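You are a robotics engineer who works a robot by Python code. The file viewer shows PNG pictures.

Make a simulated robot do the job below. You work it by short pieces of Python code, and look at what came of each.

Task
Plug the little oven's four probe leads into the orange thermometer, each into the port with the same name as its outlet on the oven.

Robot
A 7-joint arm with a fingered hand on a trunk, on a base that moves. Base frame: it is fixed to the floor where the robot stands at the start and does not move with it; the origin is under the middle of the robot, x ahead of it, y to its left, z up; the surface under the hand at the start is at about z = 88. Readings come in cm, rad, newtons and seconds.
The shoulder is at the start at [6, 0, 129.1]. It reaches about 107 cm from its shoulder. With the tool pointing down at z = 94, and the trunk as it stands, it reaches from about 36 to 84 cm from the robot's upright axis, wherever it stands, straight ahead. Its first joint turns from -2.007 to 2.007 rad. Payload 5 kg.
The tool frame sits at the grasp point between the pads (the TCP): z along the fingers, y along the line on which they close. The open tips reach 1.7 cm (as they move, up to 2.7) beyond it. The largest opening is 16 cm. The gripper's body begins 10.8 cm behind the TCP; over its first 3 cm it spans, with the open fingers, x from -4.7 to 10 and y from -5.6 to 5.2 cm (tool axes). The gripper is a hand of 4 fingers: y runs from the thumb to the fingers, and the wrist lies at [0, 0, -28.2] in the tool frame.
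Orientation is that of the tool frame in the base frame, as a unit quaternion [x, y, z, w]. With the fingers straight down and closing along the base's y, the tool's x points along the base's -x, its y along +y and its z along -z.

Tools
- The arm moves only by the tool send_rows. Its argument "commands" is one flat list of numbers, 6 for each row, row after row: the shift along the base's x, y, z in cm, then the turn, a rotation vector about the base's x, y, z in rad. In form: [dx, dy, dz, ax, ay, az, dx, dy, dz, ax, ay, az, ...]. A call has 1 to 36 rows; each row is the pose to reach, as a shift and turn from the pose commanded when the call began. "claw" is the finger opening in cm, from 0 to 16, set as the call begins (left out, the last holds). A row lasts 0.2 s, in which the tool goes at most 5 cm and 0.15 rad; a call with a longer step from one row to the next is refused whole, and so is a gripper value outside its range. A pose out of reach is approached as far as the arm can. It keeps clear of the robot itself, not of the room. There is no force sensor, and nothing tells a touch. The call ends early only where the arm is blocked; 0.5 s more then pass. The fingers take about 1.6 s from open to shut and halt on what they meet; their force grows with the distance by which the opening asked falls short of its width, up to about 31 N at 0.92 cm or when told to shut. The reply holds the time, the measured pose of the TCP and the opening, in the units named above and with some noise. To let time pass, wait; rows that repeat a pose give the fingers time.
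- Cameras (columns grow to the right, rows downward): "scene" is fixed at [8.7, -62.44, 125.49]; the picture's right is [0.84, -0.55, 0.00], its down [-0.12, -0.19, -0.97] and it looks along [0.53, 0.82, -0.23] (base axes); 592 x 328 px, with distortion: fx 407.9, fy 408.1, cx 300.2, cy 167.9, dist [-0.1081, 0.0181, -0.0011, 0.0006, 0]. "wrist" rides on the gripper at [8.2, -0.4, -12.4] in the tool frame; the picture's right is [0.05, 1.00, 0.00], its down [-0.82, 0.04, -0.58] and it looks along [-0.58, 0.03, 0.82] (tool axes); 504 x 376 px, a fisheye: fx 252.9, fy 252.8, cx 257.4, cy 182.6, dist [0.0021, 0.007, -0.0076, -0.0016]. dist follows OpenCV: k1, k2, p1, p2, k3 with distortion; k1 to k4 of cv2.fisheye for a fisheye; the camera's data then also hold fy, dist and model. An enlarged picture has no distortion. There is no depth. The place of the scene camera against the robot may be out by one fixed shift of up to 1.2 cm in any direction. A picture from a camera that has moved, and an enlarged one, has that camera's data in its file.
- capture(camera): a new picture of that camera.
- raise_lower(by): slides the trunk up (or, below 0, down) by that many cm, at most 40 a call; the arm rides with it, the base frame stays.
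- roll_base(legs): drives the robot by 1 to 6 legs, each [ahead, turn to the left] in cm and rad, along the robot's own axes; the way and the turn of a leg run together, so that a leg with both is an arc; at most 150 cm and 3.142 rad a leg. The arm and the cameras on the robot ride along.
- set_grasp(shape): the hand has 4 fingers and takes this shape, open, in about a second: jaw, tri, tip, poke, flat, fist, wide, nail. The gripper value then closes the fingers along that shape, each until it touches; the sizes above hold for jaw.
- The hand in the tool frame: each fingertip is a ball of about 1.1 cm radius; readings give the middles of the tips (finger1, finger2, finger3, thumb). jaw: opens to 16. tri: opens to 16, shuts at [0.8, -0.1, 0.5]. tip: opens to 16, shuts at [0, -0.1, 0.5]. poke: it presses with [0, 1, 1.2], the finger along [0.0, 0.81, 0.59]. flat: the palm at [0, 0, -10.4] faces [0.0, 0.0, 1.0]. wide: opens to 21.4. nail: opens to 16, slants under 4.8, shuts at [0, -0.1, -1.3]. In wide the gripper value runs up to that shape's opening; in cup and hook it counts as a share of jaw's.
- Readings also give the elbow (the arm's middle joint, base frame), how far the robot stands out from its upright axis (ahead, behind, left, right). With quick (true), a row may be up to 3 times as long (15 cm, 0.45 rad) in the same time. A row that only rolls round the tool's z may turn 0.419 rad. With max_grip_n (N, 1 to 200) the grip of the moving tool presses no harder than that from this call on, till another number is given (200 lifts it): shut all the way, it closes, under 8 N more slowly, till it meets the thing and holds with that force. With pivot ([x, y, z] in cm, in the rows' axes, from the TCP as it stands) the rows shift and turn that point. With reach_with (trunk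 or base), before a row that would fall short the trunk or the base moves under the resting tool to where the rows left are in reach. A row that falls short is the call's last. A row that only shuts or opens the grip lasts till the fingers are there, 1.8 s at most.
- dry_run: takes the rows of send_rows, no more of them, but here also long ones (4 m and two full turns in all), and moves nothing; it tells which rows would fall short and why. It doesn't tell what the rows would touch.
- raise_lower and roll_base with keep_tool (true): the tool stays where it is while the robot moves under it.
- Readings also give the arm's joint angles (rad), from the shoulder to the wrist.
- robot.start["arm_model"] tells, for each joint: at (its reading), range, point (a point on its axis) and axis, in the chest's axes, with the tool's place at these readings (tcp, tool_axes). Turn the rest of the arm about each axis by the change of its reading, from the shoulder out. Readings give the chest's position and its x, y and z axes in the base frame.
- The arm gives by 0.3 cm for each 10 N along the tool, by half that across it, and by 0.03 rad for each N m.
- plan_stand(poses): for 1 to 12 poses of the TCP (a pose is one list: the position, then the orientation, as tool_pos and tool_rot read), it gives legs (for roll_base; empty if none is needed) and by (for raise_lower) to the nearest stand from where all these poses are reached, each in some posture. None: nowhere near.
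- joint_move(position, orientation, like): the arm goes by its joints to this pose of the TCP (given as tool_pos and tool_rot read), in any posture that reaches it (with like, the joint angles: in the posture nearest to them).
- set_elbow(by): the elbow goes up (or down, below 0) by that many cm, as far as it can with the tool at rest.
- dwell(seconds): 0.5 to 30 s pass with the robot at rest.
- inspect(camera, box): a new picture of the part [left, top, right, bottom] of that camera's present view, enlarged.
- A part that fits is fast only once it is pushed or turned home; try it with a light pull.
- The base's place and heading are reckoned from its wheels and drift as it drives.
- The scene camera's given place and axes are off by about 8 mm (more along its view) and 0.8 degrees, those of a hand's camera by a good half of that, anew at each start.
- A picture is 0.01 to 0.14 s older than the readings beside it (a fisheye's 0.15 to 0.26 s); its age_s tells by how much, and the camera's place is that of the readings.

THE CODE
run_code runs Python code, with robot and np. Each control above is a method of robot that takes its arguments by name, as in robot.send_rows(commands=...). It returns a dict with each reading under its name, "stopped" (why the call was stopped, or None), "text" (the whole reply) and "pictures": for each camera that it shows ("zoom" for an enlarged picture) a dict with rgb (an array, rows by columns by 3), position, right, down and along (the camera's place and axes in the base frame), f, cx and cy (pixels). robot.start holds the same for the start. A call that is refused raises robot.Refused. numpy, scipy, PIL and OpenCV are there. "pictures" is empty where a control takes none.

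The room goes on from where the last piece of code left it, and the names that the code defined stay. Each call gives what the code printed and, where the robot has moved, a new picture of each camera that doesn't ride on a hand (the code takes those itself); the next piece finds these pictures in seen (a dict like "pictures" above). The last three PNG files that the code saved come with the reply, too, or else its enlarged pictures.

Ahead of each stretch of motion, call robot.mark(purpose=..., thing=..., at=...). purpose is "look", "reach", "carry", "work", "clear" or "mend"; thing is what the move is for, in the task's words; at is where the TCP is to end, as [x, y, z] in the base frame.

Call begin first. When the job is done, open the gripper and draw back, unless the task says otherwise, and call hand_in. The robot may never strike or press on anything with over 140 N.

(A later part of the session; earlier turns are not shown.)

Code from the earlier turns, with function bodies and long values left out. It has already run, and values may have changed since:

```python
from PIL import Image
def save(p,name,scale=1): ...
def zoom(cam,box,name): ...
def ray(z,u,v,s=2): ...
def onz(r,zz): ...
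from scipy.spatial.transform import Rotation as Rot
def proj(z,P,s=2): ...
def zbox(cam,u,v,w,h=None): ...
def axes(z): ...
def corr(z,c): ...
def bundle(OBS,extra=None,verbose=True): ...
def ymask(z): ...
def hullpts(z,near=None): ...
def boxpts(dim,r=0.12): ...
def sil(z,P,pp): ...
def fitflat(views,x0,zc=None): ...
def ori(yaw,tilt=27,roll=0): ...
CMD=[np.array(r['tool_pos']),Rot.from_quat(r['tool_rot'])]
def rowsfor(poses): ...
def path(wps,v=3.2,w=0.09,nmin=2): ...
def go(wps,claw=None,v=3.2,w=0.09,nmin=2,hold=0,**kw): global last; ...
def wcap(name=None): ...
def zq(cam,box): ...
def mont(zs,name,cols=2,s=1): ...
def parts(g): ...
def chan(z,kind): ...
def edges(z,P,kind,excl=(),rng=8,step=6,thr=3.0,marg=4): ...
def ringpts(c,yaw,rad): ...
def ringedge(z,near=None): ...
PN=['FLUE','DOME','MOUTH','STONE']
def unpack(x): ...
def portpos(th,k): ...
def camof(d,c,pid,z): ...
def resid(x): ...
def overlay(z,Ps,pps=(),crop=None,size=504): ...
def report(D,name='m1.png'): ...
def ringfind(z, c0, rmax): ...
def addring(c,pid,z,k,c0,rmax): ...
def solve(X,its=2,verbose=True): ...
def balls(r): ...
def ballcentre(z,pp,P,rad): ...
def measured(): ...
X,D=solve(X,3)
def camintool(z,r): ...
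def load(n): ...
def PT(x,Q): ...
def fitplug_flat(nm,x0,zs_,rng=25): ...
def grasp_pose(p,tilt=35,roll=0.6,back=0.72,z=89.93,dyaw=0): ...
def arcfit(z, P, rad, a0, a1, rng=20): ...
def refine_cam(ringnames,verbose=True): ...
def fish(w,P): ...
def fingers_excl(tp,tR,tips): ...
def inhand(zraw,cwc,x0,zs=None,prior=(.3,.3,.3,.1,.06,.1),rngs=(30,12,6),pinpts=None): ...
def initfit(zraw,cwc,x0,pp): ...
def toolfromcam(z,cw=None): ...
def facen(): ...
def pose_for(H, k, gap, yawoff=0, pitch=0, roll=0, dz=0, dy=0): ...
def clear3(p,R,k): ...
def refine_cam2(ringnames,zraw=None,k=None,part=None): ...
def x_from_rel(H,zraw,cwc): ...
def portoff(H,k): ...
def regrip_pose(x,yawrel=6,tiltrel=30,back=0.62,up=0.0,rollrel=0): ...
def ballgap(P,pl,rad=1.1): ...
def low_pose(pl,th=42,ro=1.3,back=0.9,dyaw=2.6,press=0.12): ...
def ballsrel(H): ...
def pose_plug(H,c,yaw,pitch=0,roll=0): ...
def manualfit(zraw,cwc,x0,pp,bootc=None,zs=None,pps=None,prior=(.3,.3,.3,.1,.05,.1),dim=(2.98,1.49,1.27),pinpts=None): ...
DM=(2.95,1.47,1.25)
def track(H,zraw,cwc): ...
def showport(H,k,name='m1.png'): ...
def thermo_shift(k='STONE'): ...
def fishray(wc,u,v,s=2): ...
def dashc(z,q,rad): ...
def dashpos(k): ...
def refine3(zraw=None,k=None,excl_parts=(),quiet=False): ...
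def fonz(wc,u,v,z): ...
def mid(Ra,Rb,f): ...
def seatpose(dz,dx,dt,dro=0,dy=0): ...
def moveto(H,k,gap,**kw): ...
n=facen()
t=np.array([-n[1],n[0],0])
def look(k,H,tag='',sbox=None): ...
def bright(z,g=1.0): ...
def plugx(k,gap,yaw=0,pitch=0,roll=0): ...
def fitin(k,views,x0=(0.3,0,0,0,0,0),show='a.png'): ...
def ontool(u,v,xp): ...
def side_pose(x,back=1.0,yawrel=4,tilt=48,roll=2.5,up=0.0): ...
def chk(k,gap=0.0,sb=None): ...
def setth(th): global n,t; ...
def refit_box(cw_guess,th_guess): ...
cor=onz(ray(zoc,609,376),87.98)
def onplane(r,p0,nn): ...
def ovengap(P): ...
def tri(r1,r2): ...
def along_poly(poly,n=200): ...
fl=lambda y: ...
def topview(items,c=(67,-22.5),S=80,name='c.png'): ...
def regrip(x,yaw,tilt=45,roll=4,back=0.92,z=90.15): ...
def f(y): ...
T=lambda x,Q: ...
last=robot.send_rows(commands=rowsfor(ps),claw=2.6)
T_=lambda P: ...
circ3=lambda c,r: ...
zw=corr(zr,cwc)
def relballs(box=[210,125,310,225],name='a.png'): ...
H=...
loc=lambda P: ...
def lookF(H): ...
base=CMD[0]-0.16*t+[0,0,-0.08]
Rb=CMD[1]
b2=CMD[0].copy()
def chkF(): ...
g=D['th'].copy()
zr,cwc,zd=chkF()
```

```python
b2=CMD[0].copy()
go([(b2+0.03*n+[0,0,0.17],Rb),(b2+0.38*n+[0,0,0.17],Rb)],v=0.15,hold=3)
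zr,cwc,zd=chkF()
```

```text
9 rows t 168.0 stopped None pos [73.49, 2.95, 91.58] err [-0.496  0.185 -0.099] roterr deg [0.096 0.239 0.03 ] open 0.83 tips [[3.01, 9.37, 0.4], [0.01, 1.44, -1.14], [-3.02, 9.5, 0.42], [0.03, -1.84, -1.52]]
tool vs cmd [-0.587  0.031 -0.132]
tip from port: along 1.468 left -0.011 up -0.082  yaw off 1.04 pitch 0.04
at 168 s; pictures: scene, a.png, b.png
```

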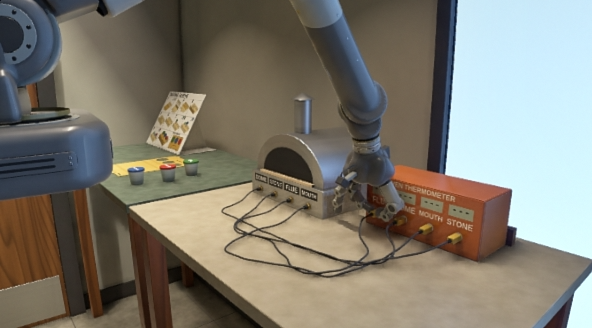

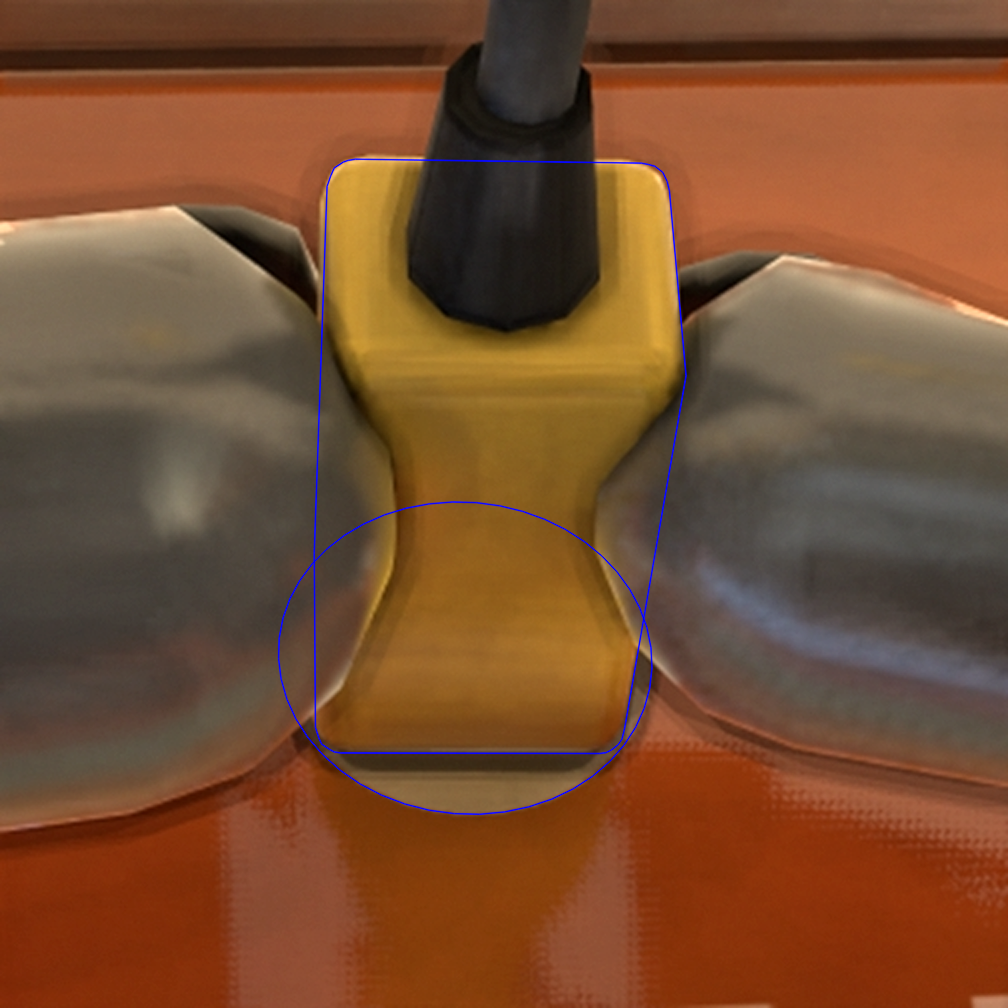

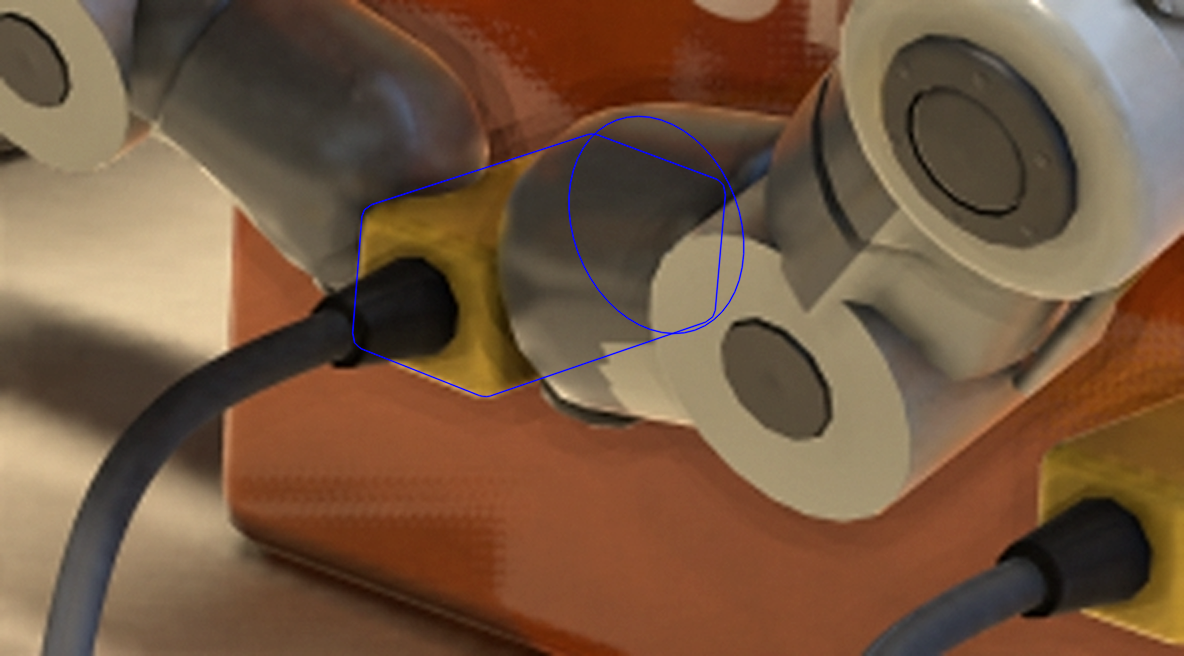

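```python
neutral=CMD[0]-0.5*n+[0,0,0.1]
go([(neutral,Rb)],v=0.4)
robot.mark(purpose='work',thing='FLUE plug (light pull to check)',at=[float(v) for v in neutral-0.42*n])
go([(neutral-0.05*n,Rb),(neutral-0.45*n+[0,0,0.03],Rb)],v=0.2,claw=0,max_grip_n=4,hold=2)
zr,cwc,zd=chkF(); w=wcap('c.png')
tp,tR=toolfromcam(corr(w,cwc)); PF=portpos(D['th'],'FLUE'); loc=lambda P:(np.array([n,t,[0,0,1]])@(P-PF)).round(2)
print([loc(tp+tR.apply(f)) for f in last['fingertips']],loc(cor))
```

```text
2 rows t 168.5 stopped None pos [73.46, 2.93, 91.63] err [-0.029  0.221 -0.149] roterr deg [-0.023  0.001  0.114] open 0.81 tips [[3.01, 9.37, 0.4], [0.01, 1.44, -1.14], [-3.02, 9.5, 0.42], [0.03, -1.8, -1.39]]
6 rows t 169.9 stopped None pos [73.24, 2.89, 91.85] err [0.198 0.231 0.041] roterr deg [-0.136 -0.004  0.096] open 0.83 tips [[2.96, 10.31, -0.04], [-0.03, 1.54, -1.14], [-2.98, 10.43, 0.01], [0.03, -1.95, -1.36]]
tool vs cmd [ 0.166  0.094 -0.083]
tip from port: along 1.272 left -0.024 up 0.106  yaw off 1.19 pitch -0.11
[array([-4.84, 10.42, -0.45]), array([-2.29,  1.54,  0.81]), array([ 0.82, 10.43,  1.36]), array([-2.4 , -1.96,  0.71])] [-6.41 12.89 -4.15]
at 170 s; pictures: scene, a.png, b.png, c.png
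```

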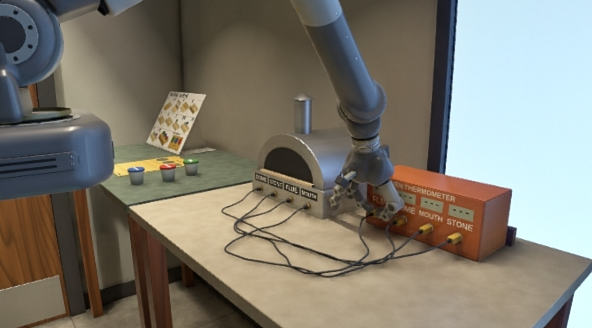

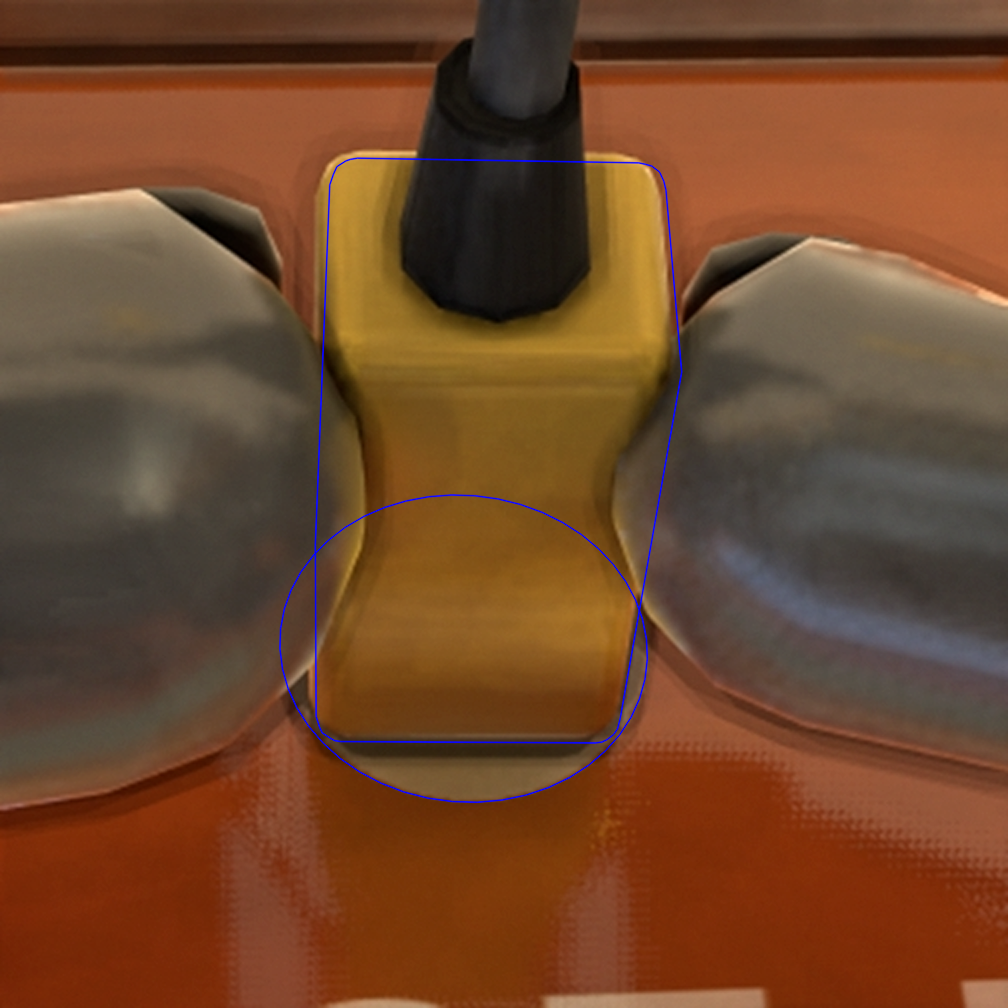

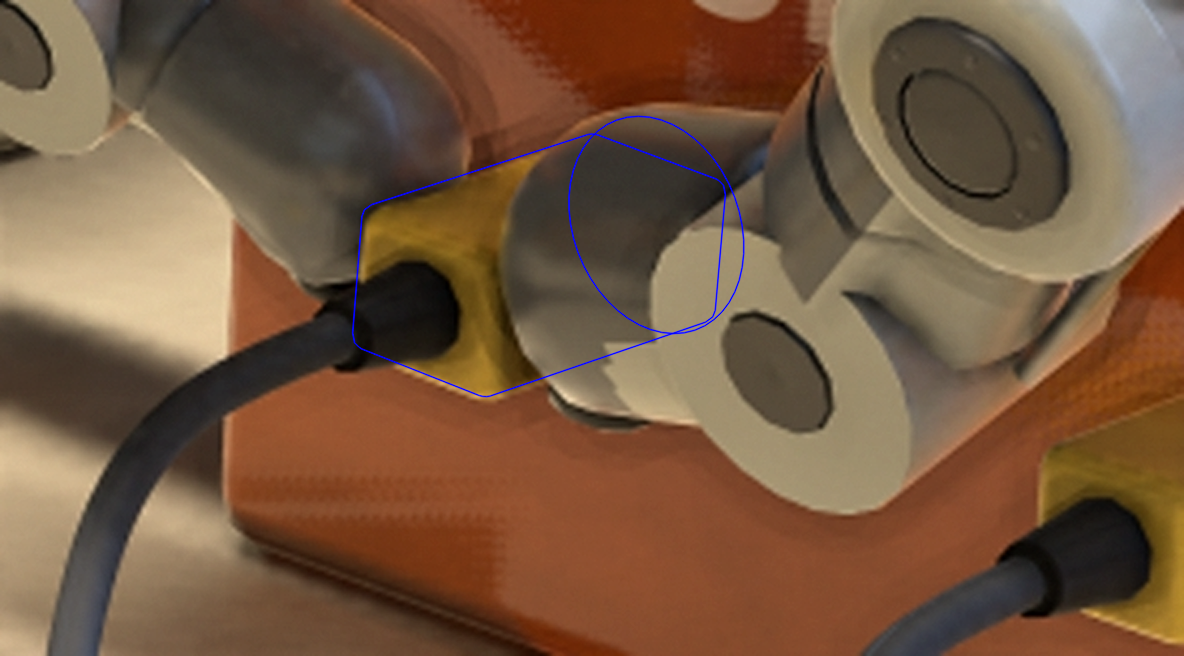

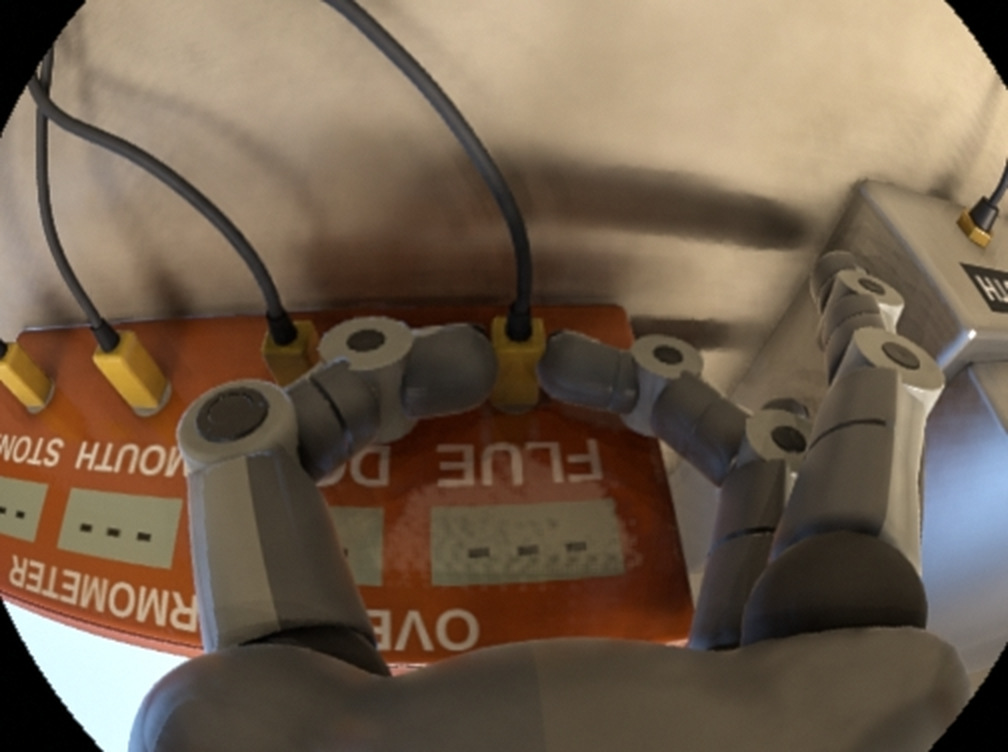

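```python
c=CMD[0].copy(); pEnd=np.array([60.0,-4.0,104.0])
robot.mark(purpose='clear',thing='FLUE plug',at=[float(v) for v in pEnd])
go([(c+0.12*n+[0,0,0.6],Rb),(c+0.05*n+[0,0,1.7],Rb),(c-1.2*n-1.8*t+[0,0,3.8],Rb)],v=1.1,claw=0,max_grip_n=2)
print(loc(np.array(last['tool_pos'])+Rot.from_quat(last['tool_rot']).apply(last['fingertips'][0])),loc(np.array(last['tool_pos'])+Rot.from_quat(last['tool_rot']).apply(last['fingertips'][2])))
w=wcap('a.png'); save(zq('scene',[355,195,475,262]),'b.png',2)
```

```text
7 rows t 171.8 stopped None pos [72.04, 0.8, 95.46] err [-0.011  0.064 -0.149] roterr deg [-0.023  0.001  0.114] open 0.0 tips [[2.97, 11.58, -0.72], [-0.05, 0.67, -1.1], [-2.98, 12.17, -1.19], [-0.05, -1.32, -1.38]]
[-6.44  9.83  4.04] [-0.94 10.25  6.39]
at 172 s; pictures: scene, a.png, b.png
```

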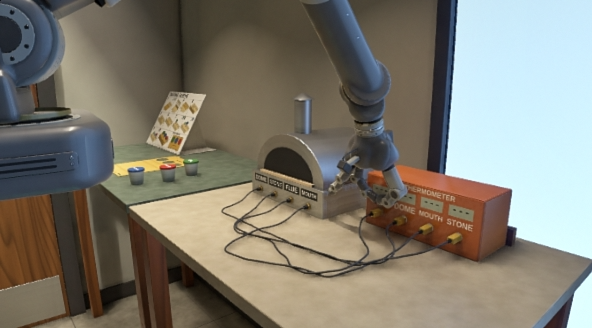

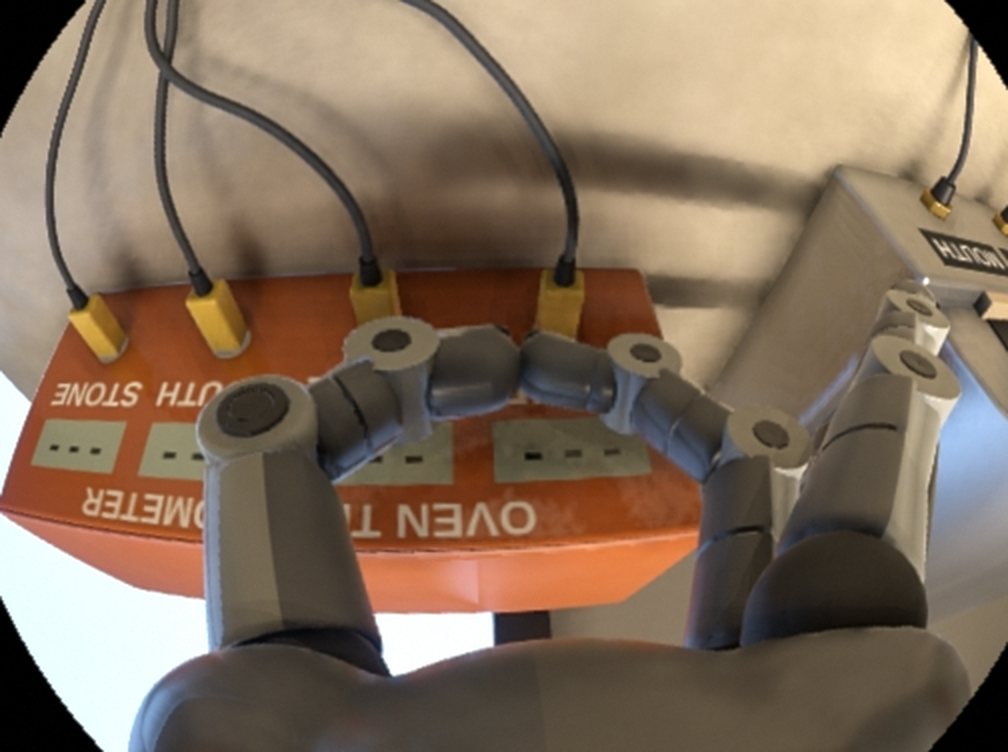

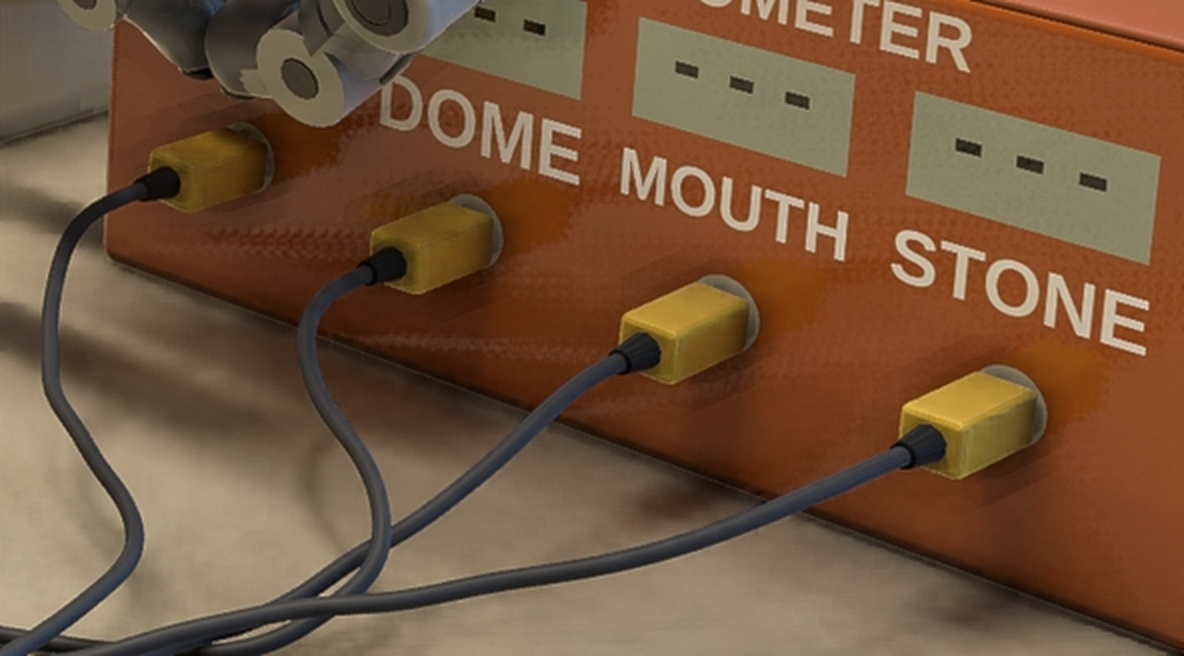

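```python
print(CMD[0], n, t, pEnd)
print(last['text'] if isinstance(last,dict) and 'text' in last else last)
z=zq('scene',[300,120,560,300])
```

```text
[72.051  0.736 95.609] [0.994 0.112 0.   ] [-0.112  0.994  0.   ] [ 60.  -4. 104.]
time_s: 171.8
tool_pos: [72.04, 0.8, 95.46]
tool_rot: [-0.051, 0.985, 0.05, 0.156]
opening: 0.0
shape: nail
fingertips: [[2.97, 11.58, -0.72], [-0.05, 0.67, -1.1], [-2.98, 12.17, -1.19], [-0.05, -1.32, -1.38]]
joint angles: [0.126, 0.846, 0.11, 1.677, 0.068, 0.375, -1.979]
elbow: [37.33, -3.32, 151.77]
joints allow a turn about the tool's z of: [5.934, -1.92]
trunk travel left (down, up): [-90.0, 9.0]
robot x, y, heading: [0.02, 0.13, -0.002]
stands out: [74.6, 30.2, 34.5, 34.5]
chest position: [-0.01, 0.11, 129.15]
chest axes: [[1.0, 0.0001, -0.0001], [-0.0001, 1.0, 0.0], [0.0001, 0.0, 1.0]]
at 172 s; pictures: 909_zoom.png
```

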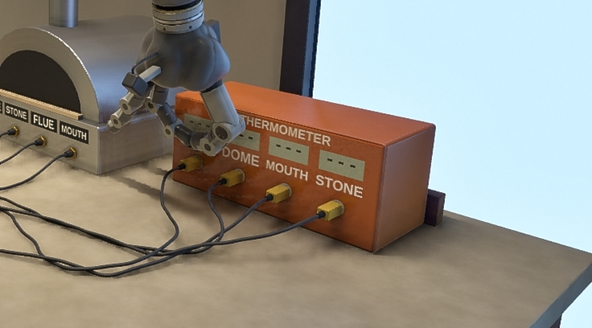

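```python
robot.mark(purpose='clear',thing='probe leads in the thermometer',at=[float(x) for x in pEnd])
r=go([(CMD[0]-3*n-1.5*t+np.array([0,0,3.]),Rb),(np.array(pEnd,float),Rb)],v=3,claw=12,max_grip_n=200)
print(r['text'])
z=zq('scene',[355,195,475,262])
z2=zq('scene',[185,175,470,328])
```

```text
8 rows t 173.9 stopped None pos [60.06, -3.9, 104.21] err [0.06 0.1  0.21] roterr deg [-0.13  -0.117  0.09 ] open 11.87 tips [[3.07, 12.15, -1.17], [0.08, 7.0, 0.66], [-2.96, 12.56, -1.46], [-0.04, -7.21, 0.36]]
time_s: 173.9
tool_pos: [60.06, -3.9, 104.21]
tool_rot: [-0.051, 0.985, 0.049, 0.157]
opening: 11.87
shape: nail
fingertips: [[3.07, 12.15, -1.17], [0.08, 7.0, 0.66], [-2.96, 12.56, -1.46], [-0.04, -7.21, 0.36]]
joint angles: [0.347, 0.487, 0.222, 2.087, 0.119, 0.342, -2.114]
elbow: [26.27, -6.85, 161.39]
joints allow a turn about the tool's z of: [6.283, -1.92]
trunk travel left (down, up): [-90.0, 9.0]
robot x, y, heading: [0.02, 0.13, -0.002]
stands out: [62.8, 30.2, 34.5, 34.5]
chest position: [0.06, 0.05, 129.09]
chest axes: [[1.0, 0.0, -0.0001], [0.0, 1.0, -0.0001], [0.0001, 0.0001, 1.0]]
at 174 s; pictures: scene, 911_zoom.png, 912_zoom.png
```

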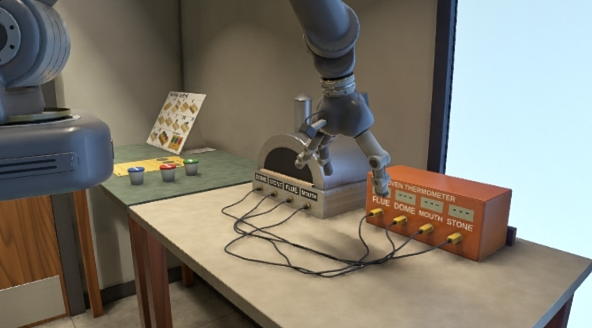

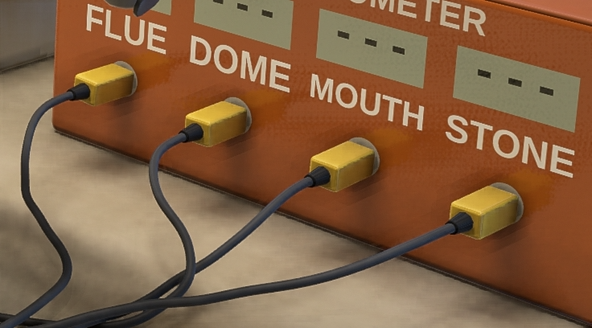

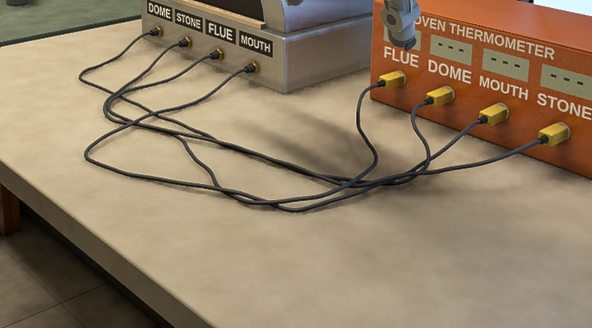

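```python
from PIL import Image
def big(cam,box,name,s=2):
    p=robot.inspect(camera=cam,box=box)['pictures']['zoom']
    im=Image.fromarray(np.asarray(p['rgb']).astype(np.uint8)); im=im.resize((im.width*s,im.height*s),Image.LANCZOS); im.save(name); return p
a=big('scene',[215,185,325,262],'f1.png')
b=big('scene',[270,225,400,290],'f2.png')
w=robot.capture(camera='wrist')['pictures']['wrist']
Image.fromarray(np.asarray(w['rgb']).astype(np.uint8)).resize((1008,752),Image.LANCZOS).save('f3.png')
```

```text
at 174 s; pictures: f1.png, f2.png, f3.png
```

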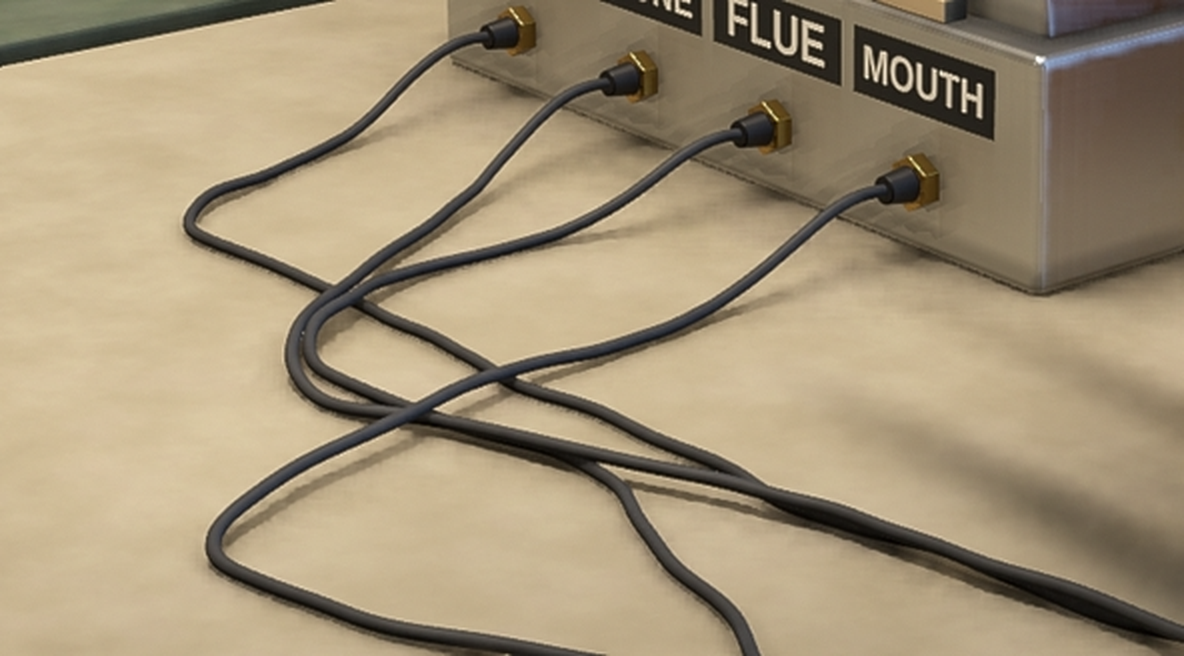

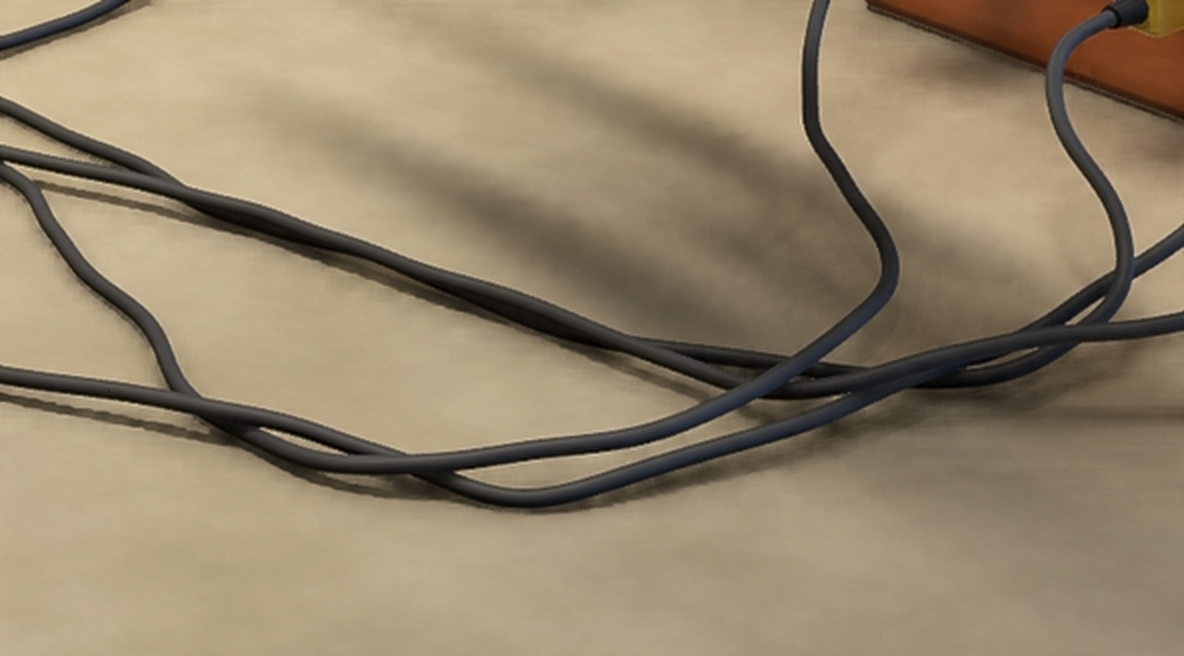

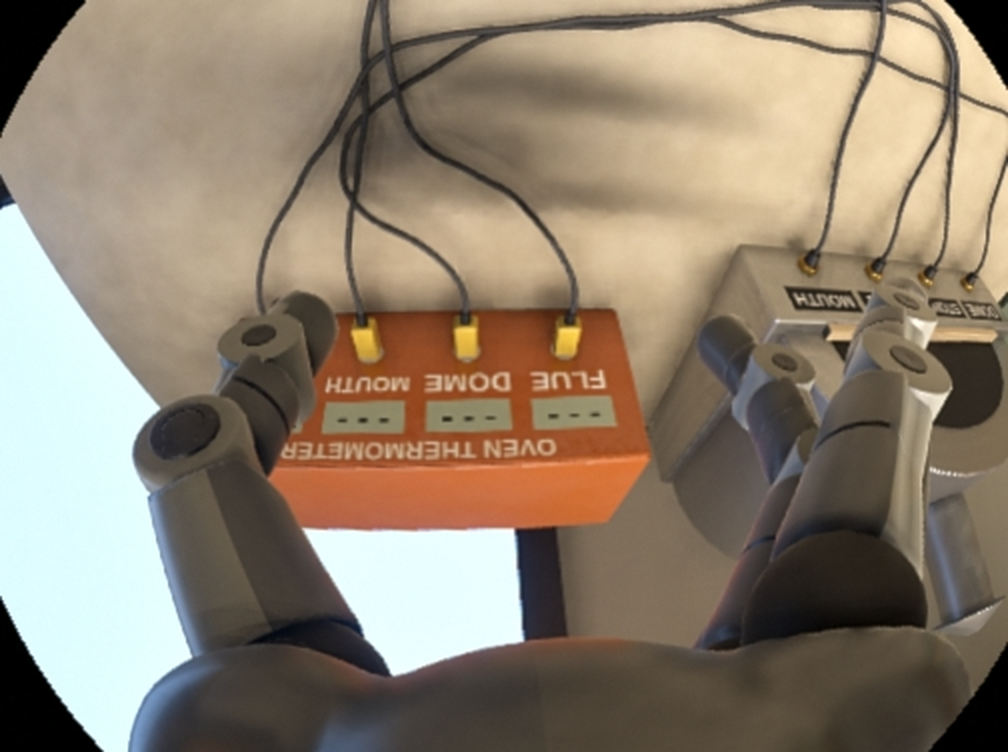

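```python
ims=[]
for k in range(4):
    P=PT(plugx(k,0),boxpts(DM))
    zc=corr(z,D['cs'])
    ims.append(overlay(zc,[P],crop=2.0,size=480))
mont(ims,'g1.png',cols=2)
zw=zq('wrist',[160,135,310,205])
save(zw,'g2.png',2)
```

```text
Traceback (most recent call last):
  File "code154", line 3, in <module>
    P=PT(plugx(k,0),boxpts(DM))
         ~~~~~^^^^^
  File "code94", line 5, in plugx
    return np.r_[portpos(D['th'],k)-Rp.apply([gap+DM[0]/2,0,0]),Rp.as_euler('ZYX')]
                 ~~~~~~~^^^^^^^^^^^
  File "code14", line 63, in portpos
    t=np.array([-np.sin(th[3]),np.cos(th[3]),0]); return th[:3]-t*th[4]*(PN.index(k)-1.5)
                                                                         ~~~~~~~~^^^
ValueError: 0 is not in list
at 174 s; pictures: none, as the robot has not moved
```

```python
ims=[]
z=zq('scene',[355,195,475,262])
for k in PN:
    P=PT(plugx(k,0),boxpts(DM))
    zc=corr(z,D['cs'])
    ims.append(overlay(zc,[P],crop=2.0,size=480))
mont(ims,'g1.png',cols=2)
zw=zq('wrist',[160,135,310,205])
save(zw,'g2.png',2)
print(PN)
```

```text
['FLUE', 'DOME', 'MOUTH', 'STONE']
at 174 s; pictures: g1.png, g2.png
```

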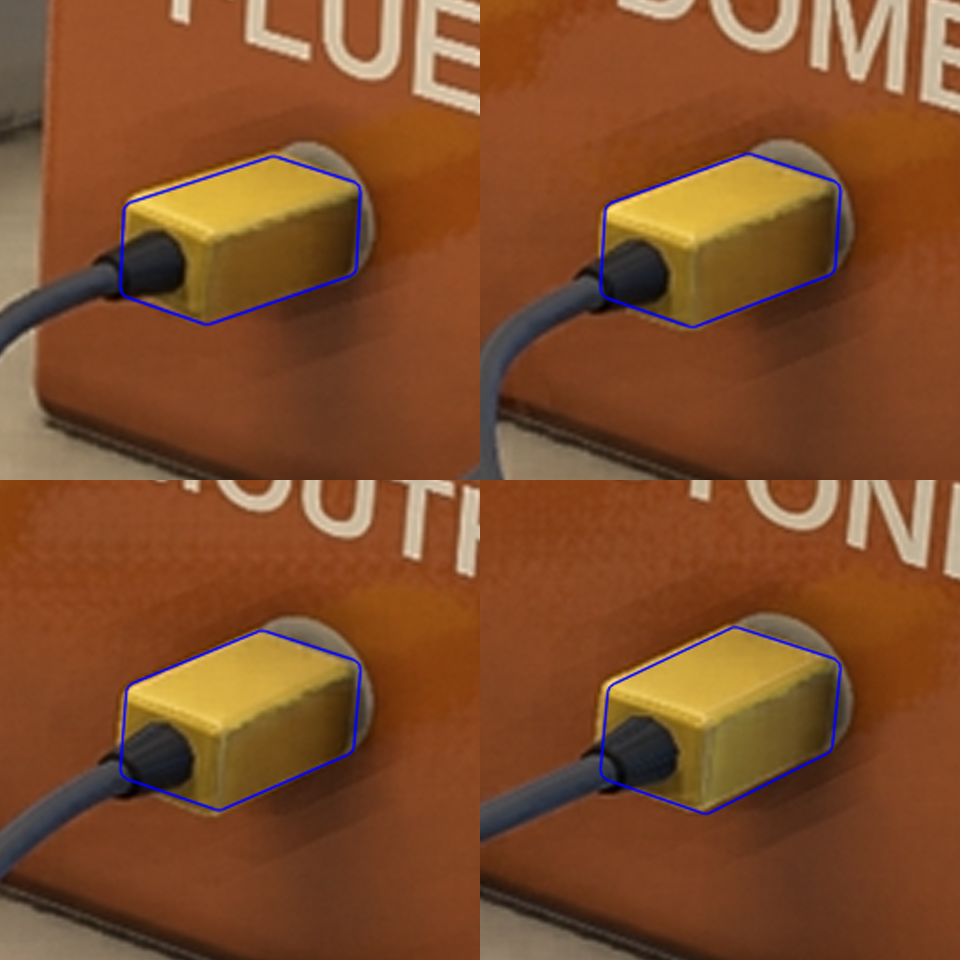

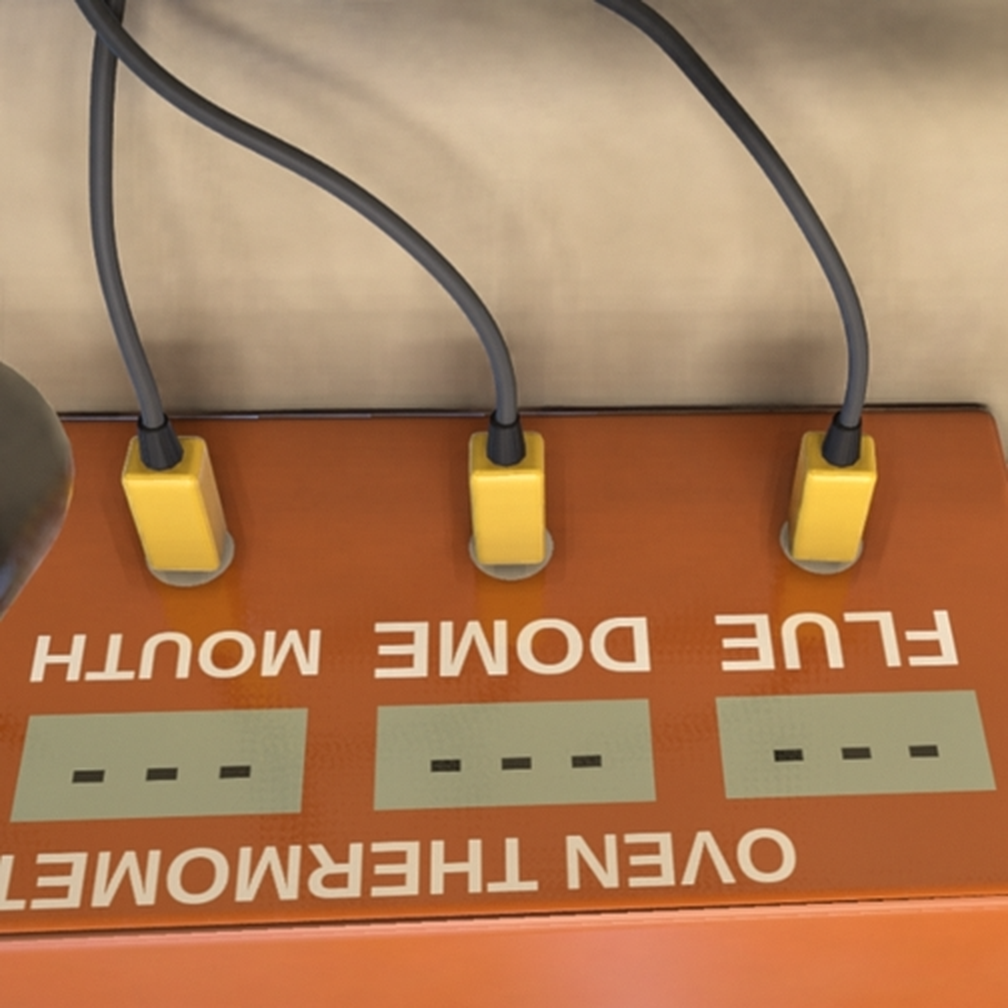

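Request:
hand_in()

```text
Handed in.
```

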